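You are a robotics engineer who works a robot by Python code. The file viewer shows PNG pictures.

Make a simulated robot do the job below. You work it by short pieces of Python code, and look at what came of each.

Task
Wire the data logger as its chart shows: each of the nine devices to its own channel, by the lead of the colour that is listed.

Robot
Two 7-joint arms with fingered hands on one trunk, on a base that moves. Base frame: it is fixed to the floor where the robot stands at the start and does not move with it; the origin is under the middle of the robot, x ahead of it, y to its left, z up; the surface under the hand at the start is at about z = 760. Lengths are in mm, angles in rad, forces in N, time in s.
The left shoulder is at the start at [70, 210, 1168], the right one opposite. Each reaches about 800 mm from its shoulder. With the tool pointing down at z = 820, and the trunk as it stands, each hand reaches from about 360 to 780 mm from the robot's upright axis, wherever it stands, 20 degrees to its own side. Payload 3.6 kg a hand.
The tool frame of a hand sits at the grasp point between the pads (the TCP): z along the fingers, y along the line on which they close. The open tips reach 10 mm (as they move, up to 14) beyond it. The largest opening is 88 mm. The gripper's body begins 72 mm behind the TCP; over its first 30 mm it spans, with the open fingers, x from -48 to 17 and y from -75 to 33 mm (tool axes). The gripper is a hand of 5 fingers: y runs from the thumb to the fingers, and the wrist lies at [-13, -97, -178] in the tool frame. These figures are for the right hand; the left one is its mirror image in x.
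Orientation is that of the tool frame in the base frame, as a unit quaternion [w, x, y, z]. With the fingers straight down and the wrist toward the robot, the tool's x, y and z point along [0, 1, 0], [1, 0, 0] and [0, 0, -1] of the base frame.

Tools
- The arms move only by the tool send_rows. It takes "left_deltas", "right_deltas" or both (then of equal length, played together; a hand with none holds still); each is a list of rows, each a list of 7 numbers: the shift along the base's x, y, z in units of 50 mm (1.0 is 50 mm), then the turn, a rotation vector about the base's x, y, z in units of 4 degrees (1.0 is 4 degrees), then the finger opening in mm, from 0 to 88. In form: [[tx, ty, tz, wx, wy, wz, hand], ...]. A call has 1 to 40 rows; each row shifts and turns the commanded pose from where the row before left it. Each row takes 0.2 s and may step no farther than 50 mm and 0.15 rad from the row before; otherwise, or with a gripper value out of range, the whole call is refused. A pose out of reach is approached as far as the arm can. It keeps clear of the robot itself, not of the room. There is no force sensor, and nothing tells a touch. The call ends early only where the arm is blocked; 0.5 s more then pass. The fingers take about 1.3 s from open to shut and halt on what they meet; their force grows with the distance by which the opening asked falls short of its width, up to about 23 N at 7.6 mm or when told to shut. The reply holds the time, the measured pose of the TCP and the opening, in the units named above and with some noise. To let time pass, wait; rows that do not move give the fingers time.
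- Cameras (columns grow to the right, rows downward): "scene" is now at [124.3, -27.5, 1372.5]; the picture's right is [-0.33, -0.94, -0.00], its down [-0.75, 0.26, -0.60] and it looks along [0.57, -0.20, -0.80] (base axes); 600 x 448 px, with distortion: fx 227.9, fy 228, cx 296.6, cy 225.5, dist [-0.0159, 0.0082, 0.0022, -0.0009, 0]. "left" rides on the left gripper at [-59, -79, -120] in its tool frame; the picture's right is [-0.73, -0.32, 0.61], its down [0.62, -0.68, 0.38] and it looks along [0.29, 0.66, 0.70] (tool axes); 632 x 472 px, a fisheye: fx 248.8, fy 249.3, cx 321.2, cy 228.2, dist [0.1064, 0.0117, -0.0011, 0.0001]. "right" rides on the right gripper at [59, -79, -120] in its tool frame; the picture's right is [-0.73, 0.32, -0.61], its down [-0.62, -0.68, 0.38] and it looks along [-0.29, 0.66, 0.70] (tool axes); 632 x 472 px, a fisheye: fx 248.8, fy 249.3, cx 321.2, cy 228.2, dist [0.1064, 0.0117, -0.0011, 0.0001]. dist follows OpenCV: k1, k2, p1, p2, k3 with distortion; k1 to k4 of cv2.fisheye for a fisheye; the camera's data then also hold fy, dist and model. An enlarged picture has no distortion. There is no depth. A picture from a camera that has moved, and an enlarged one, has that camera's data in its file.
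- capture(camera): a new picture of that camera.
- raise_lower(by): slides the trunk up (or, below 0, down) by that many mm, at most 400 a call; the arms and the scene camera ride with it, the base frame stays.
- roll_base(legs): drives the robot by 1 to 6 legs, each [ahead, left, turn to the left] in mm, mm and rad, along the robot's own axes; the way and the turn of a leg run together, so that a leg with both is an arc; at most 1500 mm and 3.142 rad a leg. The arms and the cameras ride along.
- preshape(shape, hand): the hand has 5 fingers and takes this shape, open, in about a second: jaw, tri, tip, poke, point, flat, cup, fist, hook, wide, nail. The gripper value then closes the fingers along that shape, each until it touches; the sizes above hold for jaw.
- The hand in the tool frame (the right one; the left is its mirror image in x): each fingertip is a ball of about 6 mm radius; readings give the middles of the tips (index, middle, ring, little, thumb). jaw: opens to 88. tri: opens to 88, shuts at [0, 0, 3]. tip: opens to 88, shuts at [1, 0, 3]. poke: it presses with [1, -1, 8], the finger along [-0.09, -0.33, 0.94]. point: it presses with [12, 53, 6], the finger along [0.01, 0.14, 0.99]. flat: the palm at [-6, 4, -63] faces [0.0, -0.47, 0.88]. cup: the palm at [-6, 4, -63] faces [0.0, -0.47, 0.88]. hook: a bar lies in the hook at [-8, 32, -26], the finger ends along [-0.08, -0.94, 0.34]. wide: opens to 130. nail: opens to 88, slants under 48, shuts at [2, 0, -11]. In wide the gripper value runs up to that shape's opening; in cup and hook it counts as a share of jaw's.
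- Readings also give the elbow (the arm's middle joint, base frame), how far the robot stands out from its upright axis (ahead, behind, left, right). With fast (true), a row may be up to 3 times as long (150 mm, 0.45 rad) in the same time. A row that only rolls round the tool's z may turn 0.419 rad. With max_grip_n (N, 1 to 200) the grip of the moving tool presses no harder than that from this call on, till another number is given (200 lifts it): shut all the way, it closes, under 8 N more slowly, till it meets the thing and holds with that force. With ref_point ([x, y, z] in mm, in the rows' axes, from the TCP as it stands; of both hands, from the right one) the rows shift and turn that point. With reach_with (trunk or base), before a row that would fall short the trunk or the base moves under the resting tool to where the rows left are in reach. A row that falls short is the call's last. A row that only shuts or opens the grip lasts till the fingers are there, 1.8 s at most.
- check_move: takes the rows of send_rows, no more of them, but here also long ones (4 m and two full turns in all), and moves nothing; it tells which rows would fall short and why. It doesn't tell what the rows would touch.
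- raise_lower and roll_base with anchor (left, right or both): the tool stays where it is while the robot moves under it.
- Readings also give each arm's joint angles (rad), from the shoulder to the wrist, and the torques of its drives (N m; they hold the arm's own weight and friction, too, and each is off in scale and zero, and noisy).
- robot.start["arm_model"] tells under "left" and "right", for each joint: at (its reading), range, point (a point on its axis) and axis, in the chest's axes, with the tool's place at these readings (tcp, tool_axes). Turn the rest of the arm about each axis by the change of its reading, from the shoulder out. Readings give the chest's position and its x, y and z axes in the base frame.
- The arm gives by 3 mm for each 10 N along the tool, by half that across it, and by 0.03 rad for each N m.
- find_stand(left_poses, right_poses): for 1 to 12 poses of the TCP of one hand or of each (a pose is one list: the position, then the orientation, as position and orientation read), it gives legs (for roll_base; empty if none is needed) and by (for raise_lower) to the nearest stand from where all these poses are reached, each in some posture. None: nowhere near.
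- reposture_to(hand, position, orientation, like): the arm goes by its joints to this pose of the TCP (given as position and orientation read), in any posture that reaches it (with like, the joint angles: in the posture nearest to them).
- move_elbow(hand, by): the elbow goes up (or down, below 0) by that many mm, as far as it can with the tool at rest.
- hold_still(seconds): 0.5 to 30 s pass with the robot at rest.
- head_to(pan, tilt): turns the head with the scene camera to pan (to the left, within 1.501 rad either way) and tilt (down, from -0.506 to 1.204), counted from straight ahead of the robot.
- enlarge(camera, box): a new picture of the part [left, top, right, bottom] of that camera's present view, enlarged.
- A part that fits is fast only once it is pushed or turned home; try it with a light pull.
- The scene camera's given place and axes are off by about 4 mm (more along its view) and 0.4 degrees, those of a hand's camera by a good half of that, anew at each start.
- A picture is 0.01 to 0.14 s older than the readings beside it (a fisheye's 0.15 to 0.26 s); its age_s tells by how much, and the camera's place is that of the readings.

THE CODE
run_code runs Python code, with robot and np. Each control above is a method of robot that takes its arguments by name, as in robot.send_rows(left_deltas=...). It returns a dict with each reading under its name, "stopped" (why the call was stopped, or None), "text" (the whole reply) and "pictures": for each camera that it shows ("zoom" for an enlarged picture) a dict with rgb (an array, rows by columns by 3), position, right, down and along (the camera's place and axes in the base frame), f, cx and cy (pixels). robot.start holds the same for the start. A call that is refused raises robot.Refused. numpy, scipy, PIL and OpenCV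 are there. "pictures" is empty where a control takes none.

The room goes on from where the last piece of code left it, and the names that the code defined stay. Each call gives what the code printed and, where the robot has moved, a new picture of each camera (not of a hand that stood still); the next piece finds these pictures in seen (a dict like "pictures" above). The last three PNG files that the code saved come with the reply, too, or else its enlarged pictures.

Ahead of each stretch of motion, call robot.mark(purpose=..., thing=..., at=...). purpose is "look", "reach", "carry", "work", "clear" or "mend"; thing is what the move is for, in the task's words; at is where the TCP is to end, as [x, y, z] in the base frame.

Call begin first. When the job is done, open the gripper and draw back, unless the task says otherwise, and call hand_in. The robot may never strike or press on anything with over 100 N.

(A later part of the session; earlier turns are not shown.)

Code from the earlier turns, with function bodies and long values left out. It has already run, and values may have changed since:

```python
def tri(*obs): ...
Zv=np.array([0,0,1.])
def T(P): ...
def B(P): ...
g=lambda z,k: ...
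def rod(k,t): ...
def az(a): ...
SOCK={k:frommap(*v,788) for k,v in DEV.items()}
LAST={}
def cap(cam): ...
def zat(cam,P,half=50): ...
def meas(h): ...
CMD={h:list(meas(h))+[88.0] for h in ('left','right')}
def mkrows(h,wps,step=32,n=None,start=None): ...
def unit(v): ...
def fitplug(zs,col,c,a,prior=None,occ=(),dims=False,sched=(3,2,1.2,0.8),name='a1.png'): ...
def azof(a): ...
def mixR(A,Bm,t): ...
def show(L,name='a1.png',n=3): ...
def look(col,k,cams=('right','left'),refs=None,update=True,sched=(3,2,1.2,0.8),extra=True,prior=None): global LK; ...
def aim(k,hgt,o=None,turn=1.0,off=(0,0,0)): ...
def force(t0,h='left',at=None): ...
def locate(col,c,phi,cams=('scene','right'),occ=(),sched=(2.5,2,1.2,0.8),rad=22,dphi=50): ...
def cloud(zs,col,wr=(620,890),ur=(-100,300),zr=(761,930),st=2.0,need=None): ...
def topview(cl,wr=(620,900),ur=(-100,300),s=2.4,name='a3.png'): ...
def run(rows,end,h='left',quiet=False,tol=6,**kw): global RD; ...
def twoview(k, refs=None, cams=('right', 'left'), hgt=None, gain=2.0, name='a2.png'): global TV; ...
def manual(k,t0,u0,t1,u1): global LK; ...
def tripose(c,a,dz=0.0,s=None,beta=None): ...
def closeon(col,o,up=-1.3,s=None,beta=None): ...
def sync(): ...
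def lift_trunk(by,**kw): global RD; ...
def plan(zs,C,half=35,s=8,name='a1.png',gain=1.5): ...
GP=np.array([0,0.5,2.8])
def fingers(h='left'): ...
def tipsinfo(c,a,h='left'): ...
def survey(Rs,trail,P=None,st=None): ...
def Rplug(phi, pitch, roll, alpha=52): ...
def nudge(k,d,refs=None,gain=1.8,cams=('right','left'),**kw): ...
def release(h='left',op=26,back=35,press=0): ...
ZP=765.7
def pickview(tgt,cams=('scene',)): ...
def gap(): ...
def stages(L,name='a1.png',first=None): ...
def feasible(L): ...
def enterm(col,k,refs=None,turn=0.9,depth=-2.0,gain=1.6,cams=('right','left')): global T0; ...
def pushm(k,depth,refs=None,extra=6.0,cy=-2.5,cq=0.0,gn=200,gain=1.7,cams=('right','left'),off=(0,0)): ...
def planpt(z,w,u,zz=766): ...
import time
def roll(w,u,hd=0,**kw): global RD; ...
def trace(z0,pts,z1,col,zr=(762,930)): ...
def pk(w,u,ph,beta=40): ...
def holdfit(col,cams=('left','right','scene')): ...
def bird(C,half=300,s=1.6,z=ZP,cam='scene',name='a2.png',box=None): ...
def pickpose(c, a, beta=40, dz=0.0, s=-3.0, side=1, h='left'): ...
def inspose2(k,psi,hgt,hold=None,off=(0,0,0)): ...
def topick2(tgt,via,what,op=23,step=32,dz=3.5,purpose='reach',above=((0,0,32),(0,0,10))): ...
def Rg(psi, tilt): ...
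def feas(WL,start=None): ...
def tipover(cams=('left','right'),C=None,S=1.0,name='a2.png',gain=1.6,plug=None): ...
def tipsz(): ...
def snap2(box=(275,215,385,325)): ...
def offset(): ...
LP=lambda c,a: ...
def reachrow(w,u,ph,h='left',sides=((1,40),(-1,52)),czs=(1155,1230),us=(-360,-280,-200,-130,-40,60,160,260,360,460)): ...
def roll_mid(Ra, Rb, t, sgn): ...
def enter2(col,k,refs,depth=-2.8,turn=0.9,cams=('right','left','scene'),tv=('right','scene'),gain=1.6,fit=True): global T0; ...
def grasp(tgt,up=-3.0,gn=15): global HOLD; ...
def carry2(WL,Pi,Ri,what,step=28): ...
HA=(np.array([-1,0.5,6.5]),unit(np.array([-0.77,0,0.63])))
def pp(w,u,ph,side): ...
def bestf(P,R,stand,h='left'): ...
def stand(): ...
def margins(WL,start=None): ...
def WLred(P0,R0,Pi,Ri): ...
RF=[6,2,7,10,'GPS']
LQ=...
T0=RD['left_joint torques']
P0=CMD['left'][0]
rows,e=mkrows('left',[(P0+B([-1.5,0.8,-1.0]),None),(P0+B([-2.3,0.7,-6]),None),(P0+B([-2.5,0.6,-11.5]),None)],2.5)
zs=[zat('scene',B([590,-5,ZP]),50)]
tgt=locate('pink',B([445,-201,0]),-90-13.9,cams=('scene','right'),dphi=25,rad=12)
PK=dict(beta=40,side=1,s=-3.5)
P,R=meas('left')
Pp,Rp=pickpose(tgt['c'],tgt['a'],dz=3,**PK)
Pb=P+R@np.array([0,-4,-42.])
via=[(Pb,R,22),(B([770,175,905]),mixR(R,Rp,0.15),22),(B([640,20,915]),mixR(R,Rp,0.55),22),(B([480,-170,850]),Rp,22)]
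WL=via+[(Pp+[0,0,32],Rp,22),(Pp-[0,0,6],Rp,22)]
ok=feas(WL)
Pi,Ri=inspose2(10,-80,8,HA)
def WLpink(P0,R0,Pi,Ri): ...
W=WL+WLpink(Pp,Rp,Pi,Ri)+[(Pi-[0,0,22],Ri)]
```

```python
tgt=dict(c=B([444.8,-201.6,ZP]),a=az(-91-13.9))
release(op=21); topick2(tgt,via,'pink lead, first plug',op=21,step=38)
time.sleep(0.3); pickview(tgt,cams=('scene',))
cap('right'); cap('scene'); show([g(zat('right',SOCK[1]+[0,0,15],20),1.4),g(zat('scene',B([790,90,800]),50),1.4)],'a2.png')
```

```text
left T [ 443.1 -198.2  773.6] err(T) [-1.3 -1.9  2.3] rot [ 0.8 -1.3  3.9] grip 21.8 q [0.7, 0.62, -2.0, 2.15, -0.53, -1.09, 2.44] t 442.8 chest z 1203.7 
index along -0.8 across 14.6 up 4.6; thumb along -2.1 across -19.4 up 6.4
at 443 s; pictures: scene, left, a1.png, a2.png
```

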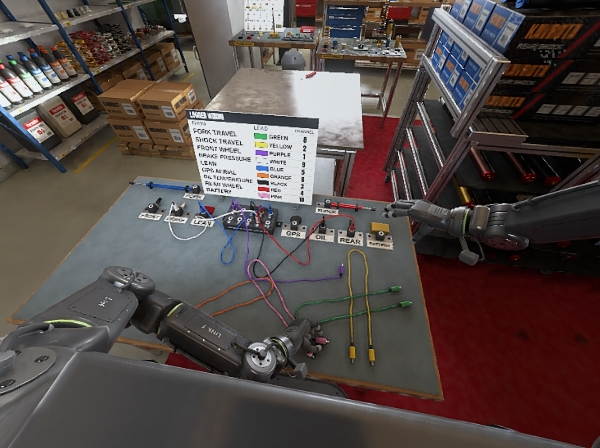

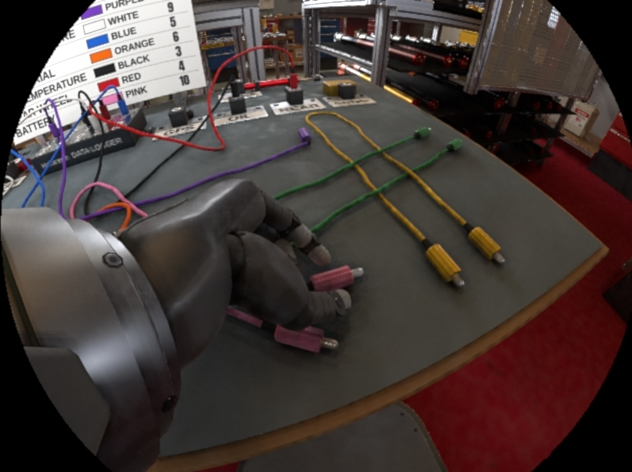

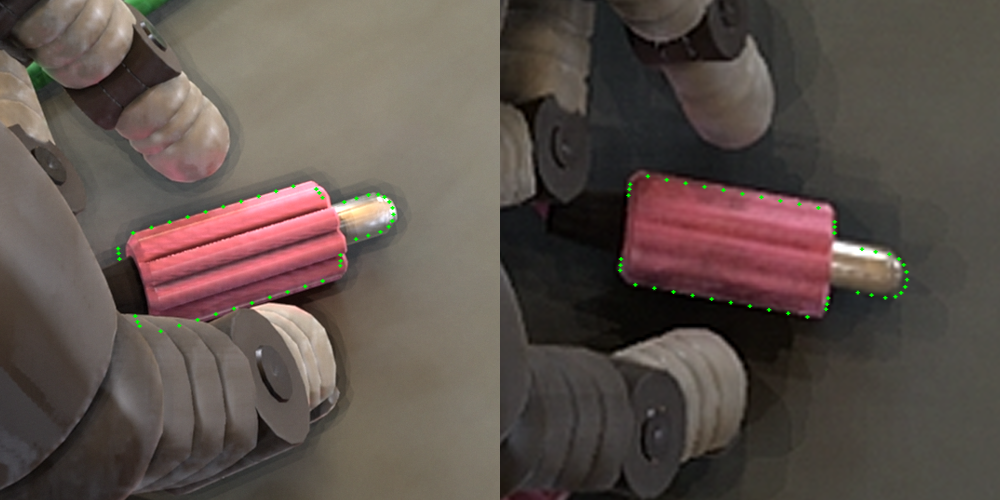

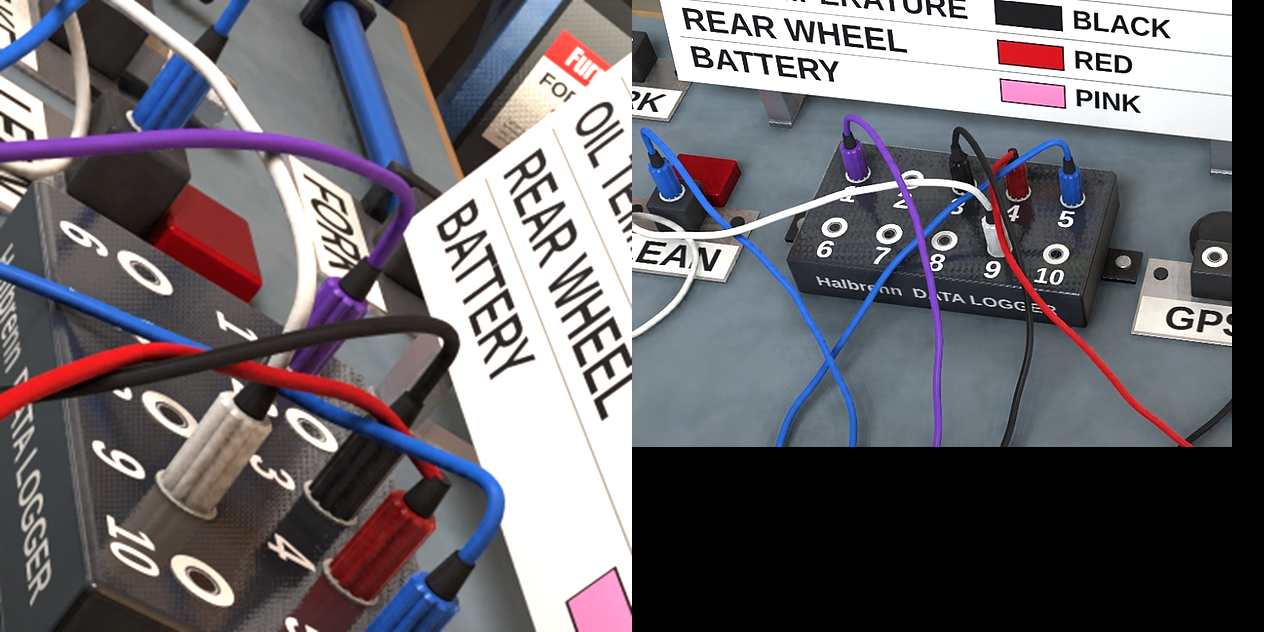

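```python
grasp(tgt,up=-3.3)
P0,R0,_=CMD['left']; robot.mark(purpose='carry',thing='pink plug to channel 10',at=[float(x) for x in SOCK[10]+[0,0,35]])
rows,e=mkrows('left',[(P0+[0,0,26],R0)],10); run(rows,e,quiet=True); print(tipsz(),gap()); time.sleep(0.3)
o=holdfit('pink',('left','scene')); offset()
```

```text
down TCPz 768.5 cmd 764.5 idx 767.0 thb 767.6  [-1.3, 16.1, 3.1] [-1.1, -18.8, 2.1] [-0.3  1.9 -8.2]
firm TCPz 769.9 cmd 764.5 idx 766.8 thb 768.9  [-0.7, 9.2, 4.7] [-1.4, -9.8, 2.4] [ -2.3   1.2 -10.4] 19.0
TCPz 792.6 cmd 790.5 idx 789.4 thb 791.0  [-0.7, 9.2, 4.7] [-0.6, -11.2, 2.6] 20.4
hold c [-2.6 -0.5  6. ] a [-72.9  -1.1  68.4] alpha 46.8
42 0.95
offset out 0.3  along -3.0  y 0.8 gap 20.4
at 448 s; pictures: scene, left, a1.png
```

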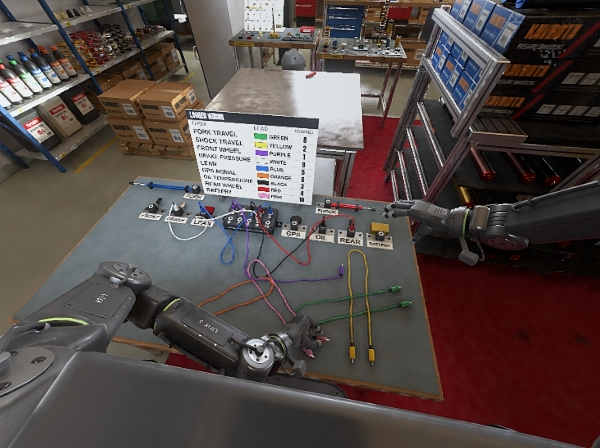

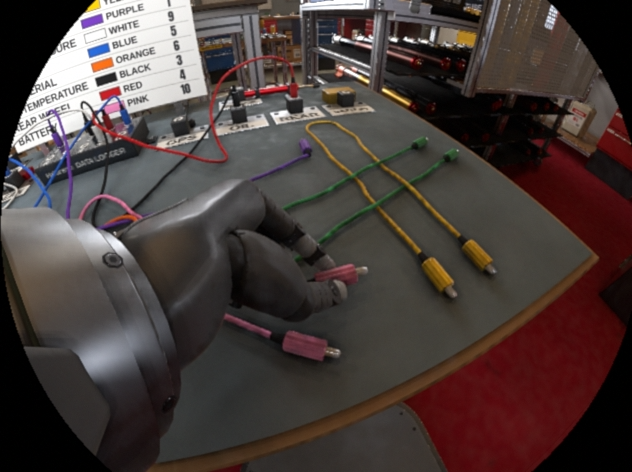

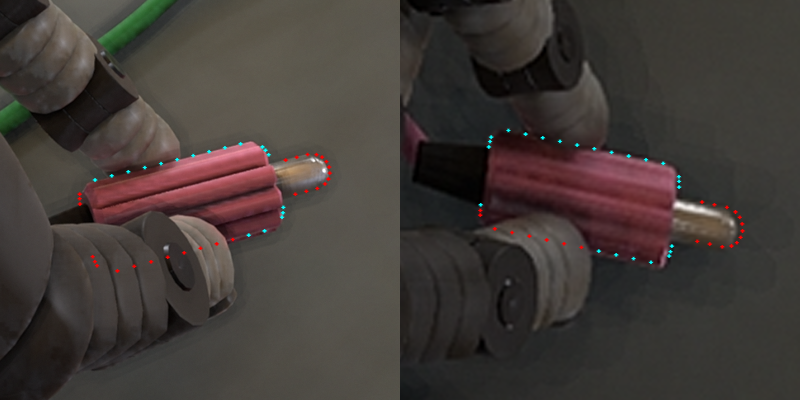

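```python
Pi,Ri=inspose2(10,-68,8); P0,R0,_=CMD['left']
carry2(WLpink(P0,R0,Pi,Ri)[1:],Pi,Ri,'pink plug to channel 10',step=26)
RF=['GPS',8,7,6]; o=look('pink',10,cams=('right','left','scene'),refs=RF,prior=LQ); offset()
twoview(10,refs=RF,cams=('right','left'),gain=1.6)
```

```text
left T [785.4  16.6 830.6] err(T) [0.  0.8 0.1] rot [-2.1  1.  -0.7] grip 3.4 q [1.42, 0.76, -2.14, 1.65, -0.24, -0.47, 0.89] t 454.4 chest z 1198.3 
TCPz 830.6 cmd 830.5 idx 826.7 thb 829.1  [-1.2, 7.7, 4.5] [1.1, -11.7, 3.2] 19.4
right ring (10, array([ 0.8, -1.3, -1.8]), np.float64(7.74)); left ring ('GPS', array([ 0.7, -0.1,  1.5]), np.float64(7.57)); scene ring ('GPS', array([ 0.1, -0.4,  0. ]), np.float64(7.66)); 
hold c [ 1.4 -0.8  7.8] a [-80.3 -11.9  58.4] alpha 54.0
tip-sock [ 0.1  3.8 10.1] tilt% [-15.6   5.2] n 24 0.92
offset out 4.1  along -1.0  y 1.3 gap 19.4
right (10, array([ 0.6, -1.2, -1.8])) left ('GPS', array([ 0.7, -0.1,  1.5]))
at 454 s; pictures: scene, left, a1.png, a2.png
```

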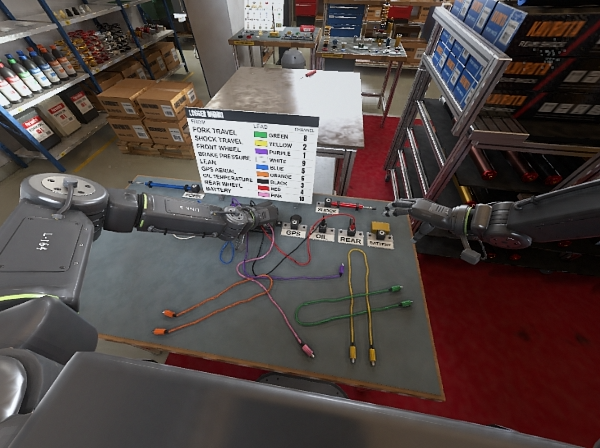

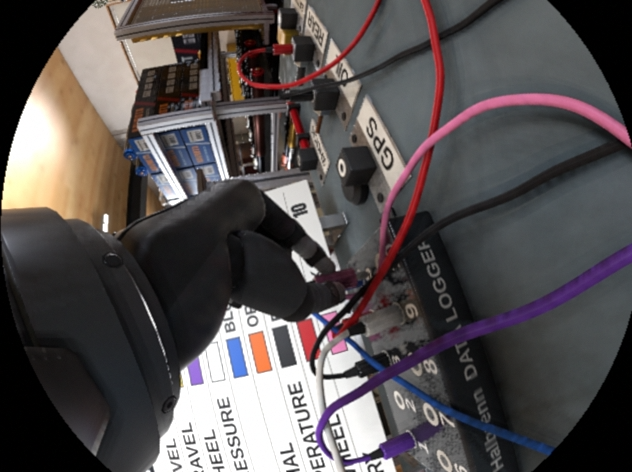

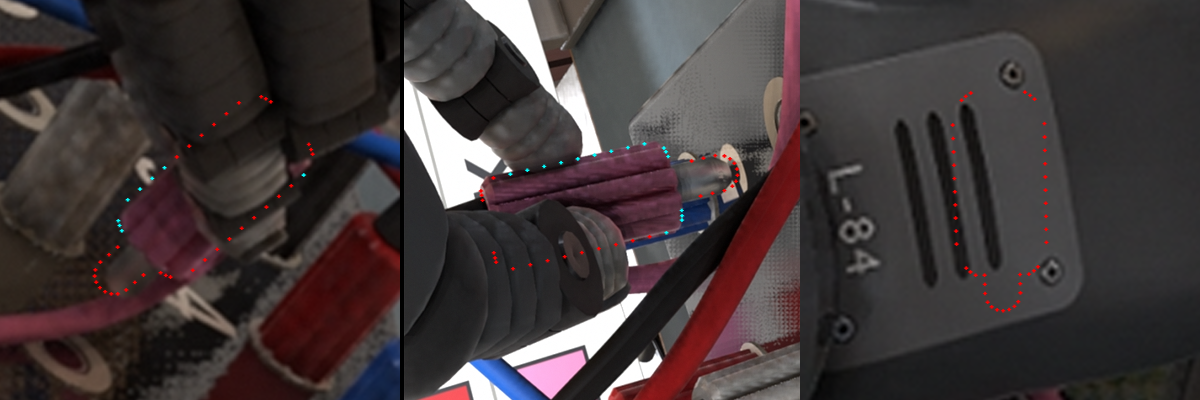

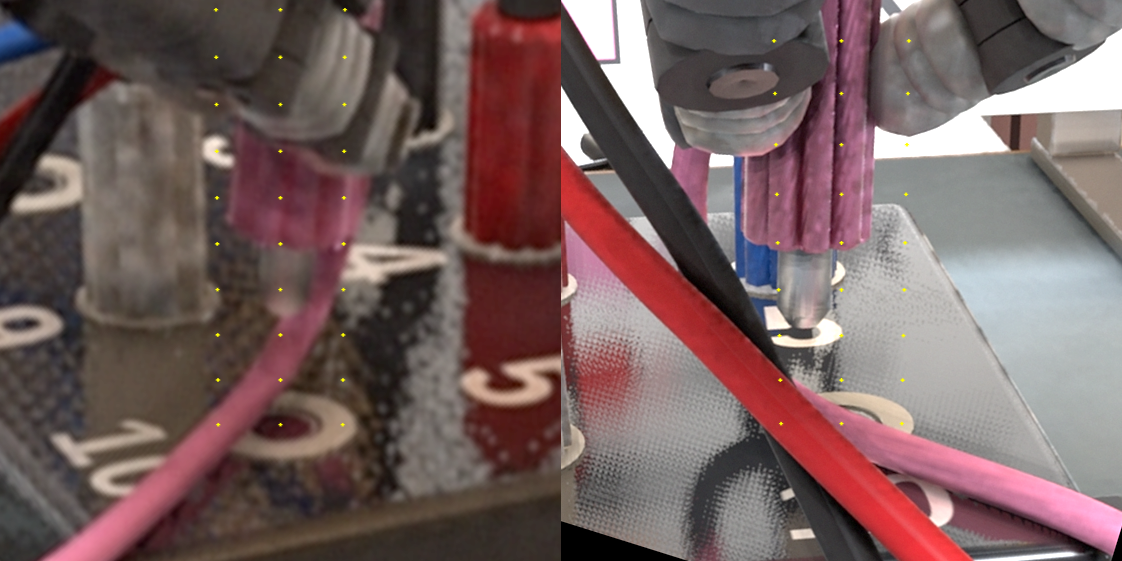

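```python
manual(10,(284,297),(298,150),(242.5,305),(255,100)); offset()
zR,zL=TV[0][0],TV[1][0]
X=cloud([zR,zL],'pink',wr=(750,815),ur=(-20,45),zr=(794,806),st=1)
d=X-T(SOCK[10]); k=np.hypot(d[:,0]-0.5,d[:,1]-4)>3
print([(w,d[k&(np.abs(d[:,0]-w)<1)].mean(0).round(1).tolist()) for w in range(-30,20,4) if (k&(np.abs(d[:,0]-w)<1)).any()])
cap('right'); z=zat('right',SOCK[10]+[0,0,25],25); cap('left'); z2=zat('left',SOCK[10]+[0,0,15],90); show([g(z,1.8),g(z2,1.6)],'a1.png')
```

```text
hold c [ 1.1 -0.3  7.2] a [-74.1 -10.6  66.3] alpha 48.2
tip-sock [ 1.9  3.7 10. ] tilt% [-5.8  7.7] [0.2, 0.2]
offset out 3.3  along -1.2  y 1.8 gap 19.4
[(-30, [-30.1, -19.0, 2.0]), (-26, [-26.2, -17.9, 1.7]), (-22, [-22.3, -14.3, 1.4]), (-18, [-18.4, -12.3, 1.4]), (-14, [-13.7, -14.7, 0.5]), (-10, [-10.2, -3.7, 2.0]), (-2, [-2.3, 1.6, 2.9]), (14, [14.1, 24.0, 11.5]), (18, [17.9, 23.8, 10.8])]
at 454 s; pictures: a1.png
```

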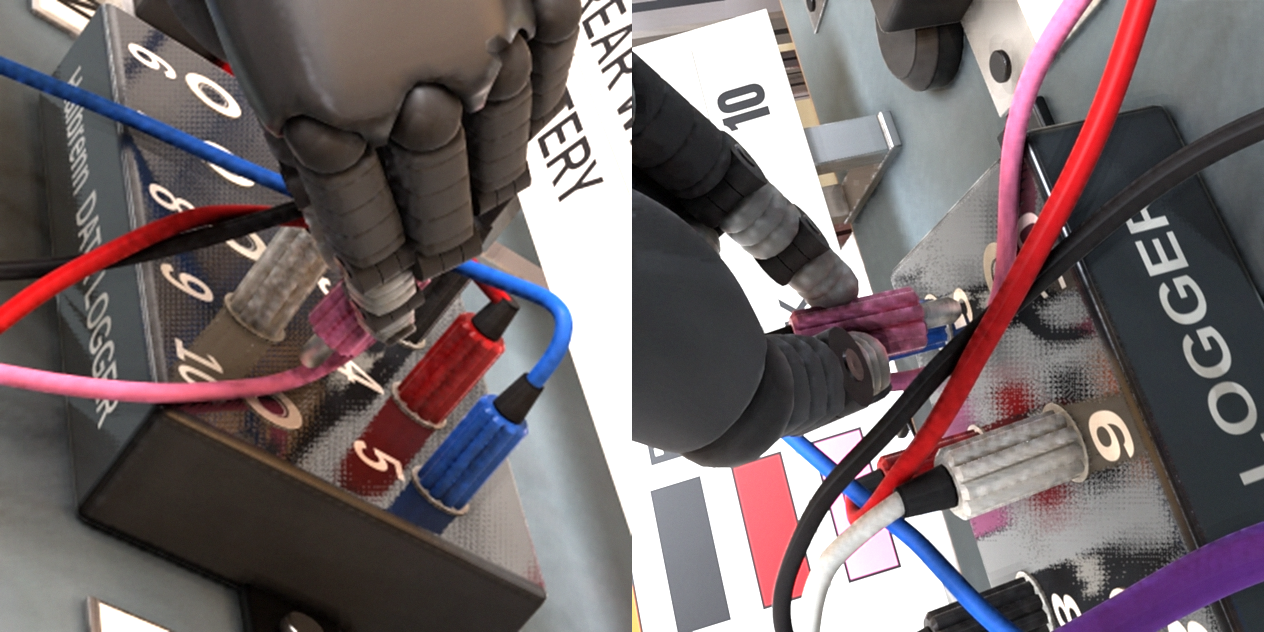

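```python
Pn,Rn=aim(10,0,turn=0.8); robot.mark(purpose='work',thing='pink cable, pushed off channel 10',at=[float(x) for x in Pn+[0,0,3]])
WL=[(Pn+B([2.5,-3,7.5]),Rn),(Pn+B([2.5,-3,1.6]),Rn)]; r1,e=mkrows('left',WL,3.5)
r2,e=mkrows('left',[(Pn+B([-6.5,5.5,1.6]),Rn)],3.5,start=e); r3,e=mkrows('left',[(Pn+B([0,0,2.5]),Rn)],4,start=e)
run(r1+r2+[[0]*6+[0.]]+r3,e); print(tipsz(),gap()); time.sleep(0.4)
twoview(10,refs=RF,cams=('right','left'),gain=1.7)
```

```text
left T [781.5  15.1 824.7] err(T) [-0.8  1.3  1.7] rot [-2.6 -1.  -1.8] grip 3.4 q [1.28, 0.81, -2.01, 1.64, -0.41, -0.46, 0.97] t 459.4 chest z 1198.3 
TCPz 824.7 cmd 823.0 idx 820.9 thb 824.1  [-2.4, 7.6, 4.0] [2.4, -11.3, 2.1] 18.9
right (10, array([ 0.9, -1.4, -1.8])) left ('GPS', array([0.1, 0.1, 0. ]))
at 459 s; pictures: scene, left, a2.png
```

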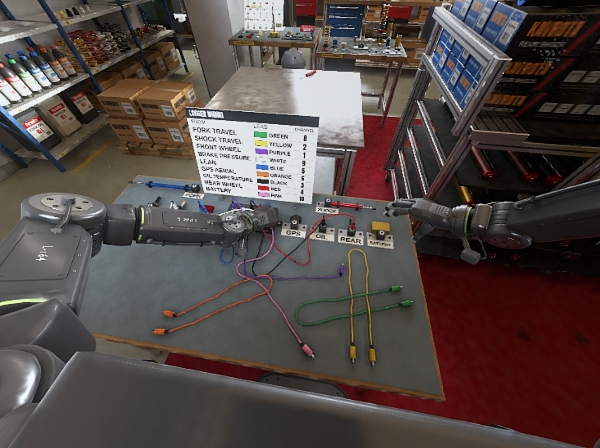

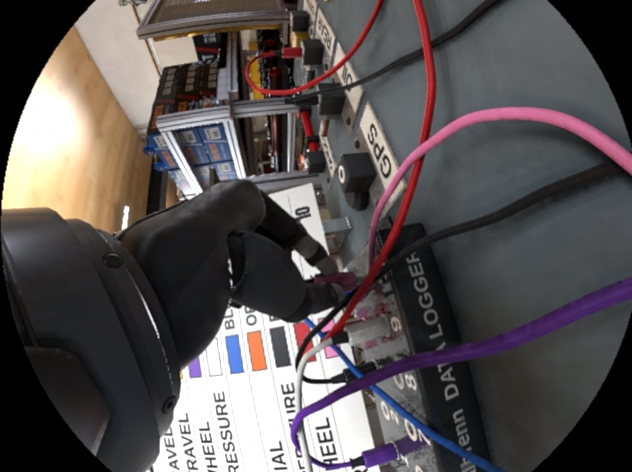

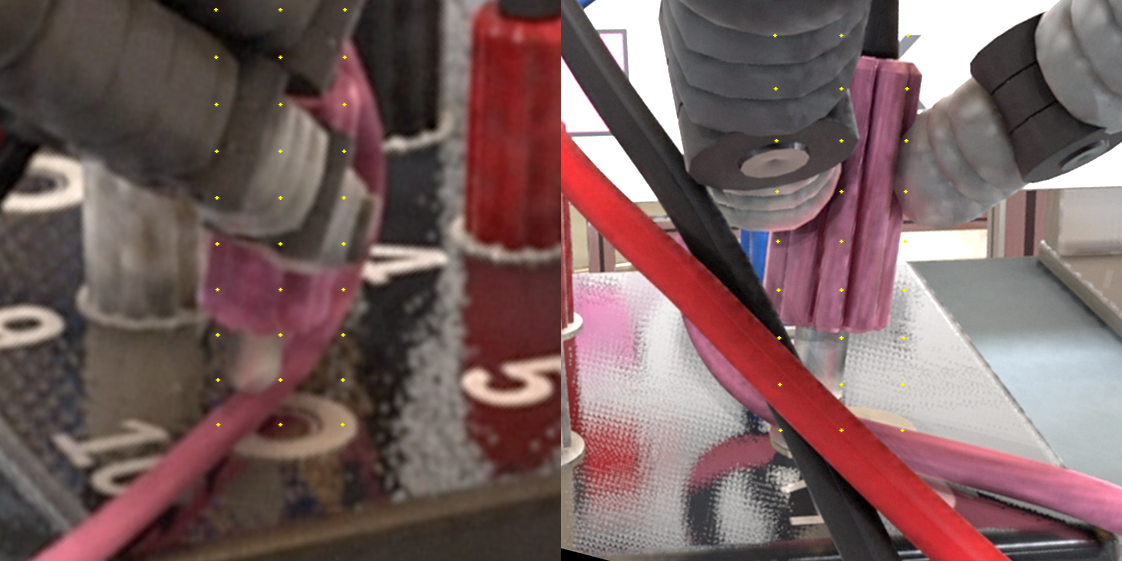

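```python
manual(10,(255,366),(268,262),(819-561,374),(856-561,75)); offset()
Pi,Ri=inspose2(10,-35,6); P0,R0,_=CMD['left']; off=P0-meas('left')[0]
WL=[(P0+[0,0,12],mixR(R0,Ri,0.2)),(Pi+off+B([-3,4,14]),Ri),(Pi+off+B([-3,3,2]),Ri),(Pi+off,Ri)]; ok=feas(WL+[(Pi-[0,0,22],Ri)]); print(ok,margins(WL))
if ok[0]:
    rows,e=mkrows('left',WL,9); run(rows,e); print(tipsz(),gap()); time.sleep(0.5)
    twoview(10,refs=RF,cams=('right','left'),gain=1.7)
```

```text
hold c [0.6 0.2 7.6] a [-72.7 -23.2  64.7] alpha 48.3
tip-sock [-1.8  2.7  3.8] tilt% [-6.  13.3] [0.4, 0.4]
offset out 4.0  along -2.0  y 2.3 gap 18.9
(True, 'every row is in reach') [0.9, 0.87, 0.85, 0.84, 0.8, 0.76, 0.73, 0.69, 0.65, 0.62, 0.58, 0.54, 0.52, 0.53]
left T [783.2  11.3 827. ] err(T) [-0.7 -0.4  1.8] rot [-2.3 -0.9  1.6] grip 3.5 q [1.17, 0.63, -1.92, 1.64, -0.22, -1.14, 1.1] t 464.6 chest z 1198.4 
TCPz 827.0 cmd 825.2 idx 824.5 thb 824.7  [-2.4, 7.6, 4.0] [2.4, -11.3, 2.1] 18.9
right (10, array([ 0.7, -1.3, -1.8])) left ('GPS', array([-0.1,  0.3, -0.5]))
at 465 s; pictures: scene, left, a2.png
```

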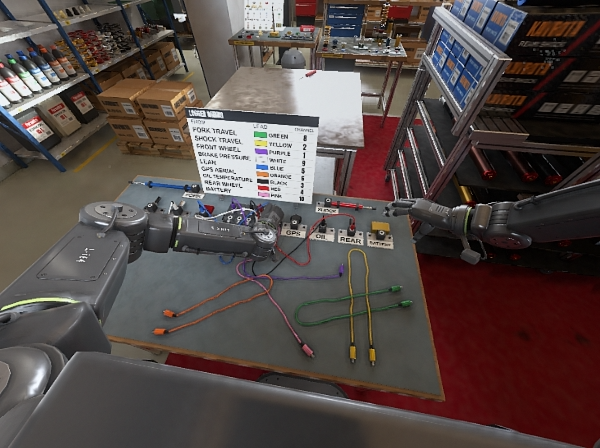

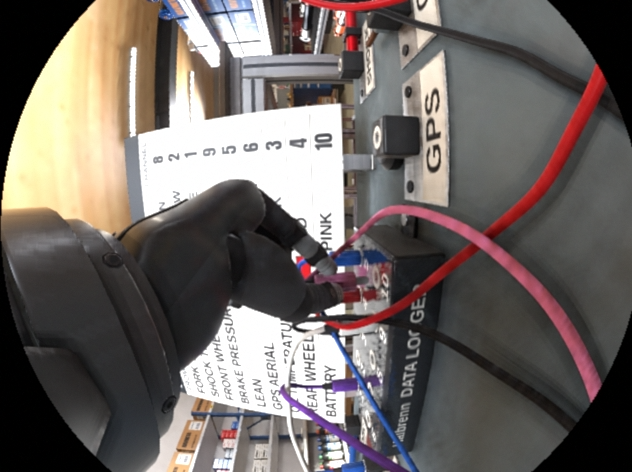

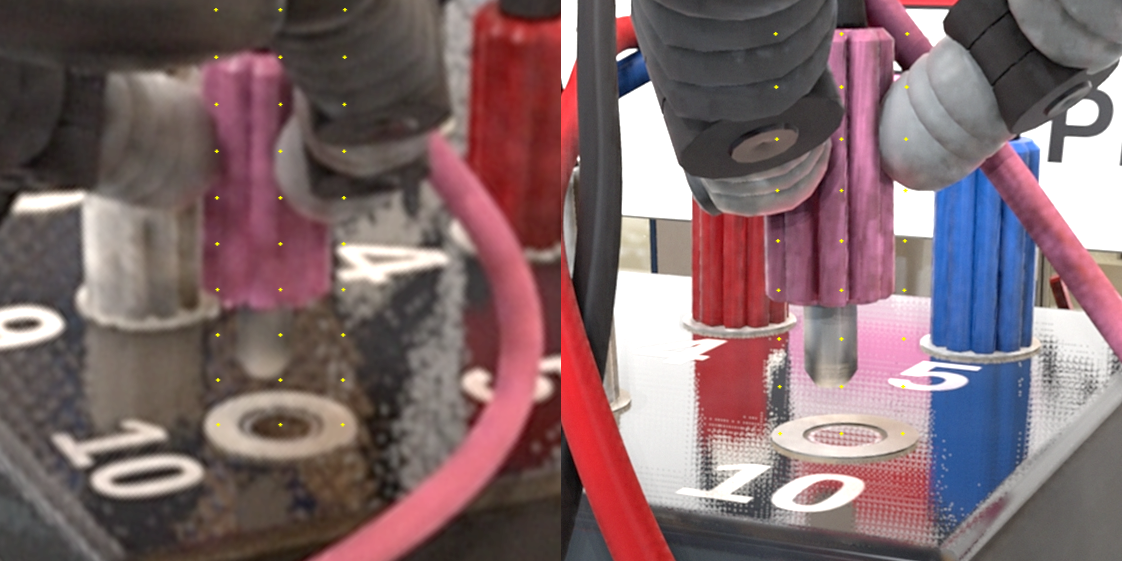

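```python
manual(10,(263,352),(266,80),(270.5,361),(269,100)); offset()
enter2('pink',10,RF,fit=False,tv=('right','left'),gain=1.7)
```

```text
hold c [ 1.4 -2.3  8.3] a [-73.7 -24.2  63.1] alpha 49.5
tip-sock [-1.7  0.3  5.6] tilt% [-1.8 -1.2] [0.1, 0.1]
offset out 4.9  along -2.4  y -0.2 gap 18.9
left T [785.4  10.  818.8] err(T) [ 0.1 -1.1  2.1] rot [ 1.2 -1.9  2.9] grip 3.4 q [1.14, 0.61, -1.92, 1.61, -0.25, -1.14, 1.11] t 466.0 chest z 1198.9 
[-1.6  0.9 -1.6] TCPz 818.8 cmd 816.7 idx 817.2 thb 818.6  [-0.9, 5.9, 3.8] [4.3, -10.0, 1.6]
right (10, array([ 0.9, -1.3, -1.8])) left (10, array([-0.2,  0.5,  0.1]))
at 467 s; pictures: scene, left, a2.png
```

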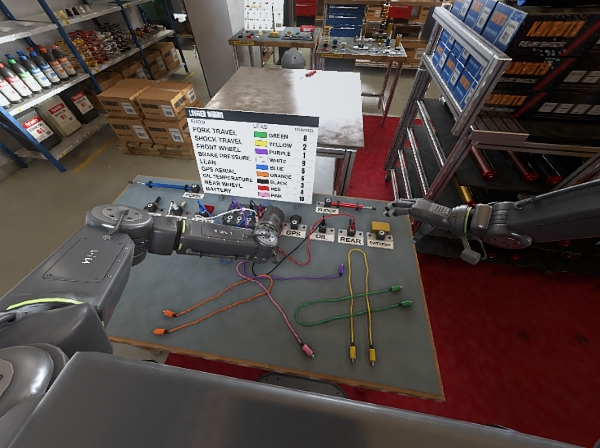

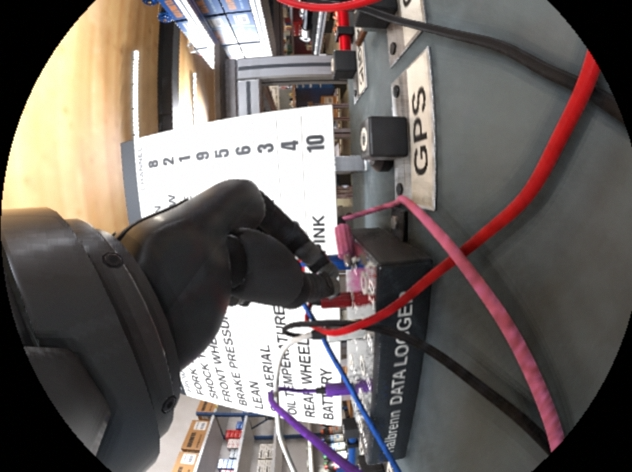

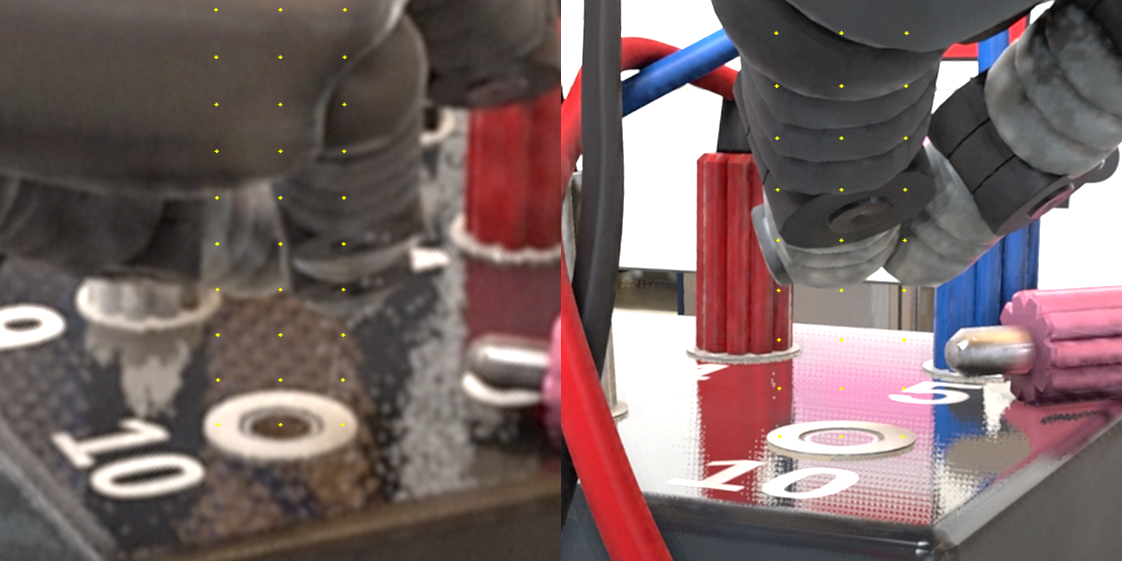

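```python
time.sleep(1.0); cap('right'); cap('left'); cap('scene'); C=B([805,-10,800])
zR=zat('right',C,25); zL=zat('left',C,70); zS=zat('scene',C,50); show([g(zR,1.5),g(zL,1.5),g(zS,1.5)],'a2.png')
plan([zR,zL],C,half=45,s=6,gain=1.5,name='a1.png')
```

```text
at 467 s; pictures: a2.png, a1.png
```

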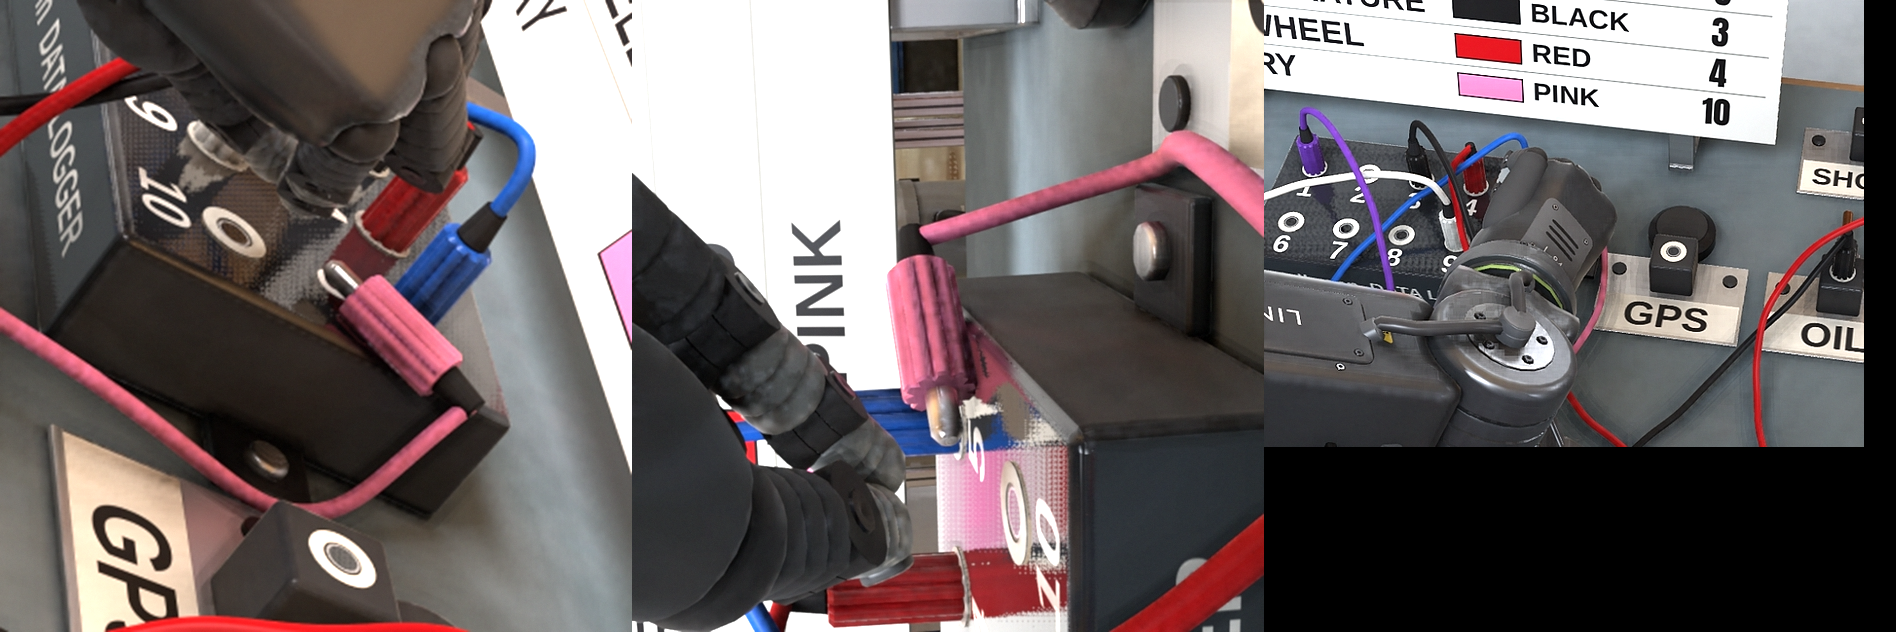

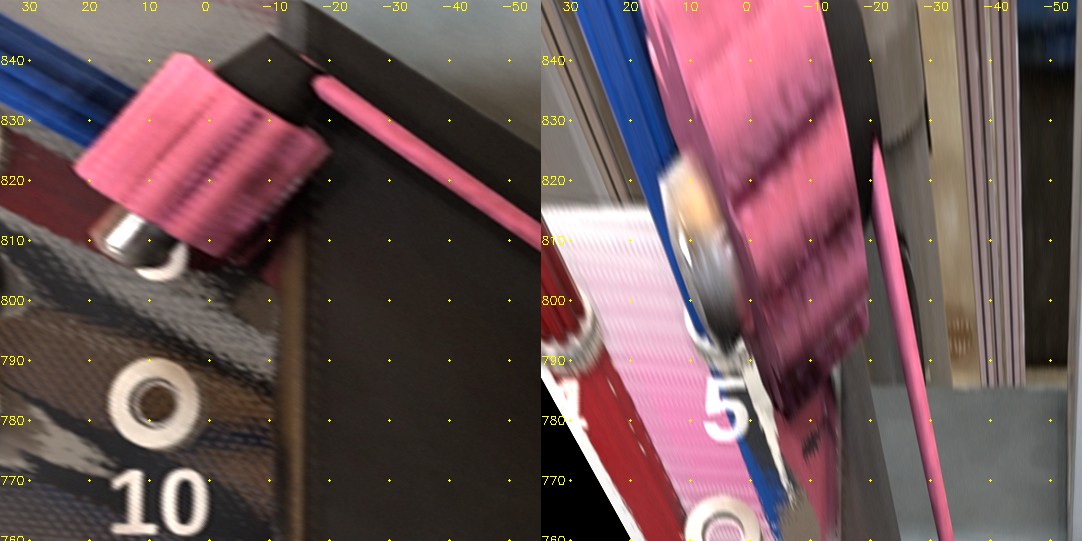

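```python
A1,e1=tri((zR,(337,276)),(zL,(311,428))); A2,e2=tri((zR,(473,402)),(zL,(281,232))); a=unit(A1-A2); c=A1-20.5*a
print(T(A1),T(A2),e1,e2,np.linalg.norm(A1-A2),T(c),azof(a)+13.9,np.degrees(np.arcsin(a[2])))
o=fitplug([zR,zL],'pink',c,a,sched=(2,1.2,0.8)); print(T(o['c']),azof(o['a'])+13.9,np.degrees(np.arcsin(o['a'][2])),o['n'],o['inl'])
def airpose(c,a,beta,side,s=-3.,roll=0.):
    y=unit(np.cross(Zv,a))*side; up=np.cross(a,unit(np.cross(Zv,a))); b=np.radians(beta); z=np.sin(b)*a-np.cos(b)*up; R=rod(a,np.radians(roll))@np.c_[np.cross(y,z),y,z]
    return c+s*a-R@GP,R
st=stand(); print(st)
for side in (1,-1):
    print(side,[(b,round(bestf(*airpose(o['c'],o['a'],b,side),st)[0],2)) for b in (0,15,25,35,45,55)])
```

```text
[808.   10.2 800.5] [837.7 -17.8 801. ] [0.7, 0.7] [1.8, 1.8] 40.84919735023869 [822.9  -3.9 800.7] 136.65030295903836 -0.687190752020558
[822.1  -3.1 799.6] 139.88440671206044 1.9440007300320414 39 0.95
(np.float64(180.968073102165), np.float64(-168.45948034375942), np.float64(0.20630869637332516), 1198.9)
1 [(0, -9), (15, -9), (25, -9), (35, -9), (45, -9), (55, -9)]
-1 [(0, 0.28), (15, -9), (25, -9), (35, -9), (45, -9), (55, -9)]
at 467 s; pictures: a1.png
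```

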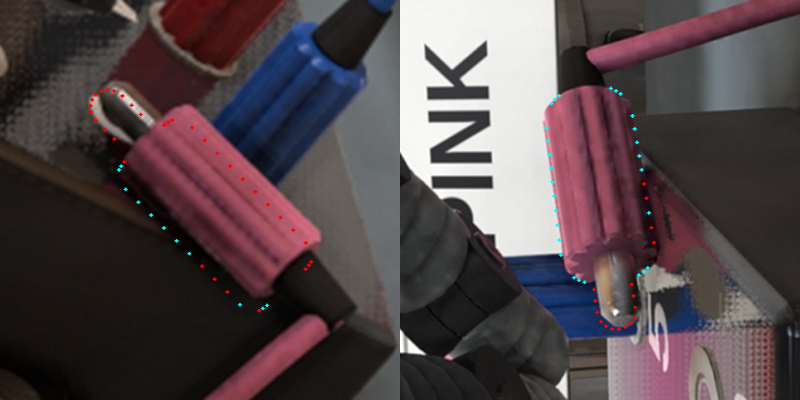

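```python
P0,R0,_=CMD['left']; Rc=Rg(-85,25); Pc=B([762,-30,860])
WL=[(P0+B([-8,-4,28]),mixR(R0,Rc,0.15),12),(Pc,Rc,23)]; ok=feas(WL+[(Pc-[0,0,80],Rc,23)]); print(ok)
robot.mark(purpose='mend',thing='pink lead, slipped onto the logger',at=[float(x) for x in Pc-[0,0,70]])
rows,e=mkrows('left',WL,22); run(rows,e); time.sleep(0.5)
cap('scene');cap('right');cap('left'); C=B([760,-25,790])
zR=zat('right',C,45); zS=zat('scene',C,50); zL2=zat('left',C,110)
show([g(zR,1.5),g(zL2,1.5),g(zS,1.5)],'a2.png')
cl={c:cloud([zR,zL2],c,wr=(660,845),ur=(-70,60),zr=(761,860),st=1.5) for c in ('pink','red')}
topview(cl,wr=(650,860),ur=(-100,80),s=3.2,name='a3.png')
```

```text
(True, 'every row is in reach')
left T [762.5 -29.7 861.6] err(T) [0.5 0.3 1.6] rot [-0.2  1.4 -0.7] grip 23.9 q [1.81, 0.53, -2.56, 1.56, 0.47, 0.14, 0.62] t 470.8 chest z 1196.9
at 471 s; pictures: scene, left, a2.png, a3.png
```

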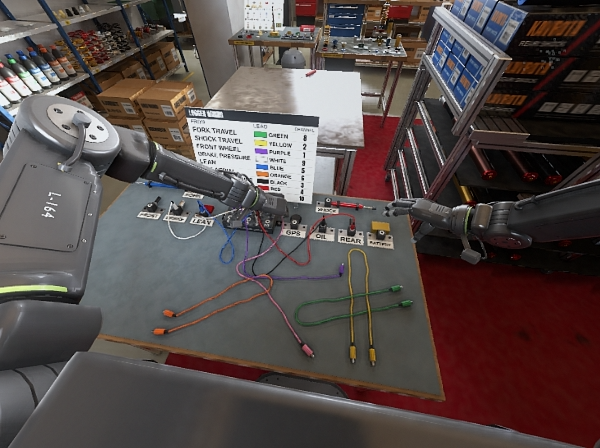

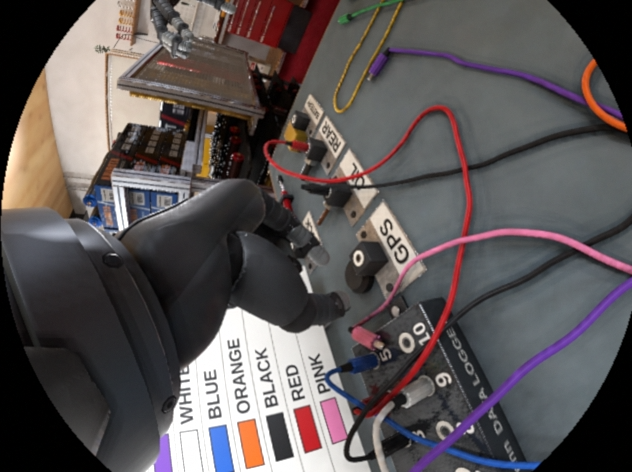

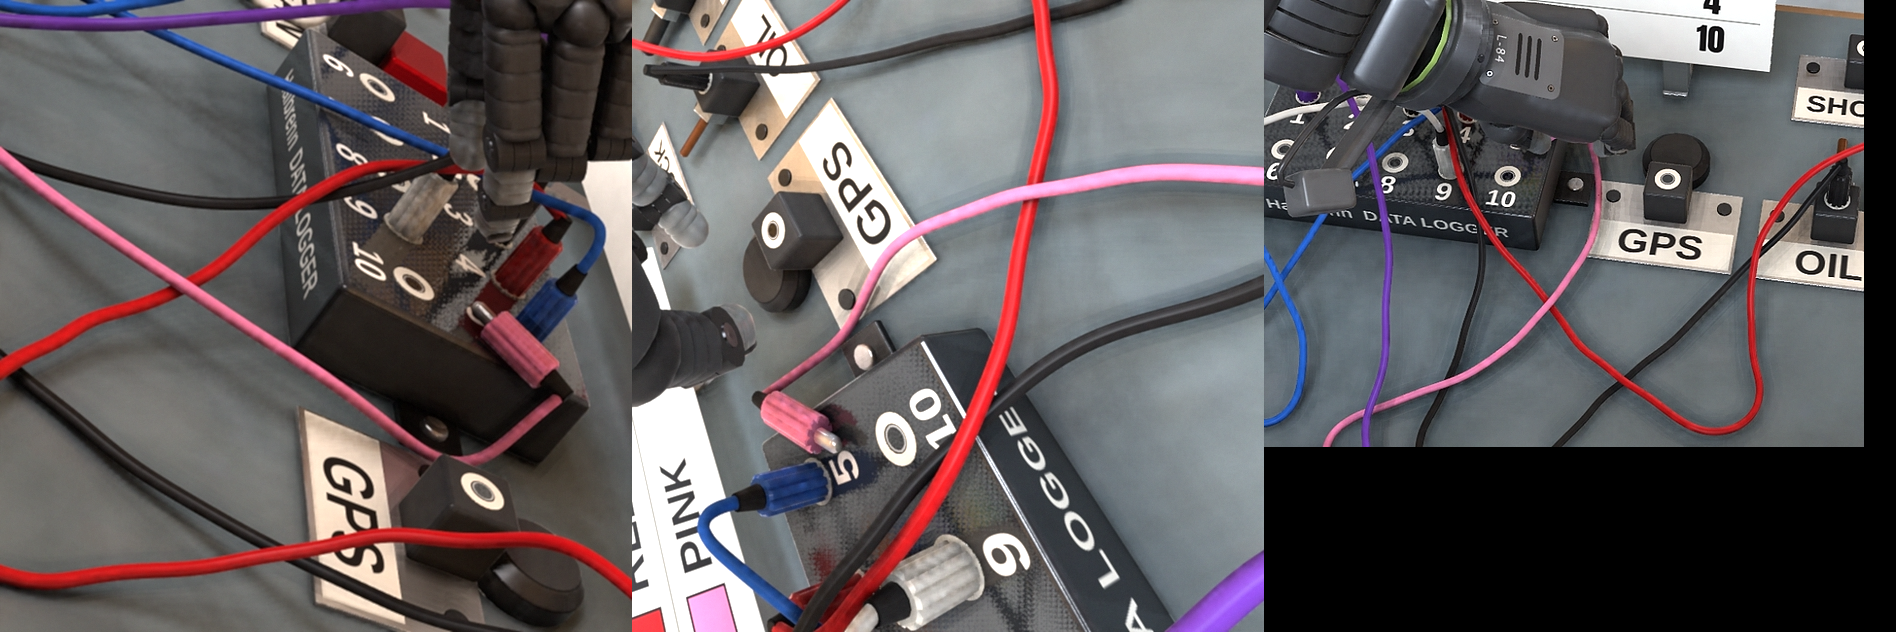

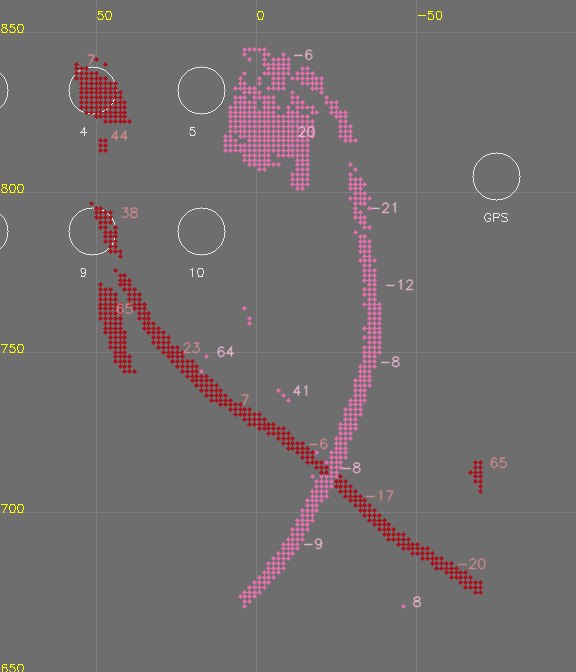

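```python
import inspect
bird((650,-100),half=330,s=1.7,name='a1.png')
cap('left'); cap('right'); 
show([LAST['left'],LAST['right']],'a2.png')
topview(cl,wr=(560,900),ur=(-300,200))
print(T(meas('left')[0]),T(meas('right')[0]))
```

```text
[762.5 -29.7 861.6] [ 693.7 -361.1  959.5]
at 471 s; pictures: a1.png, a2.png, a3.png
```

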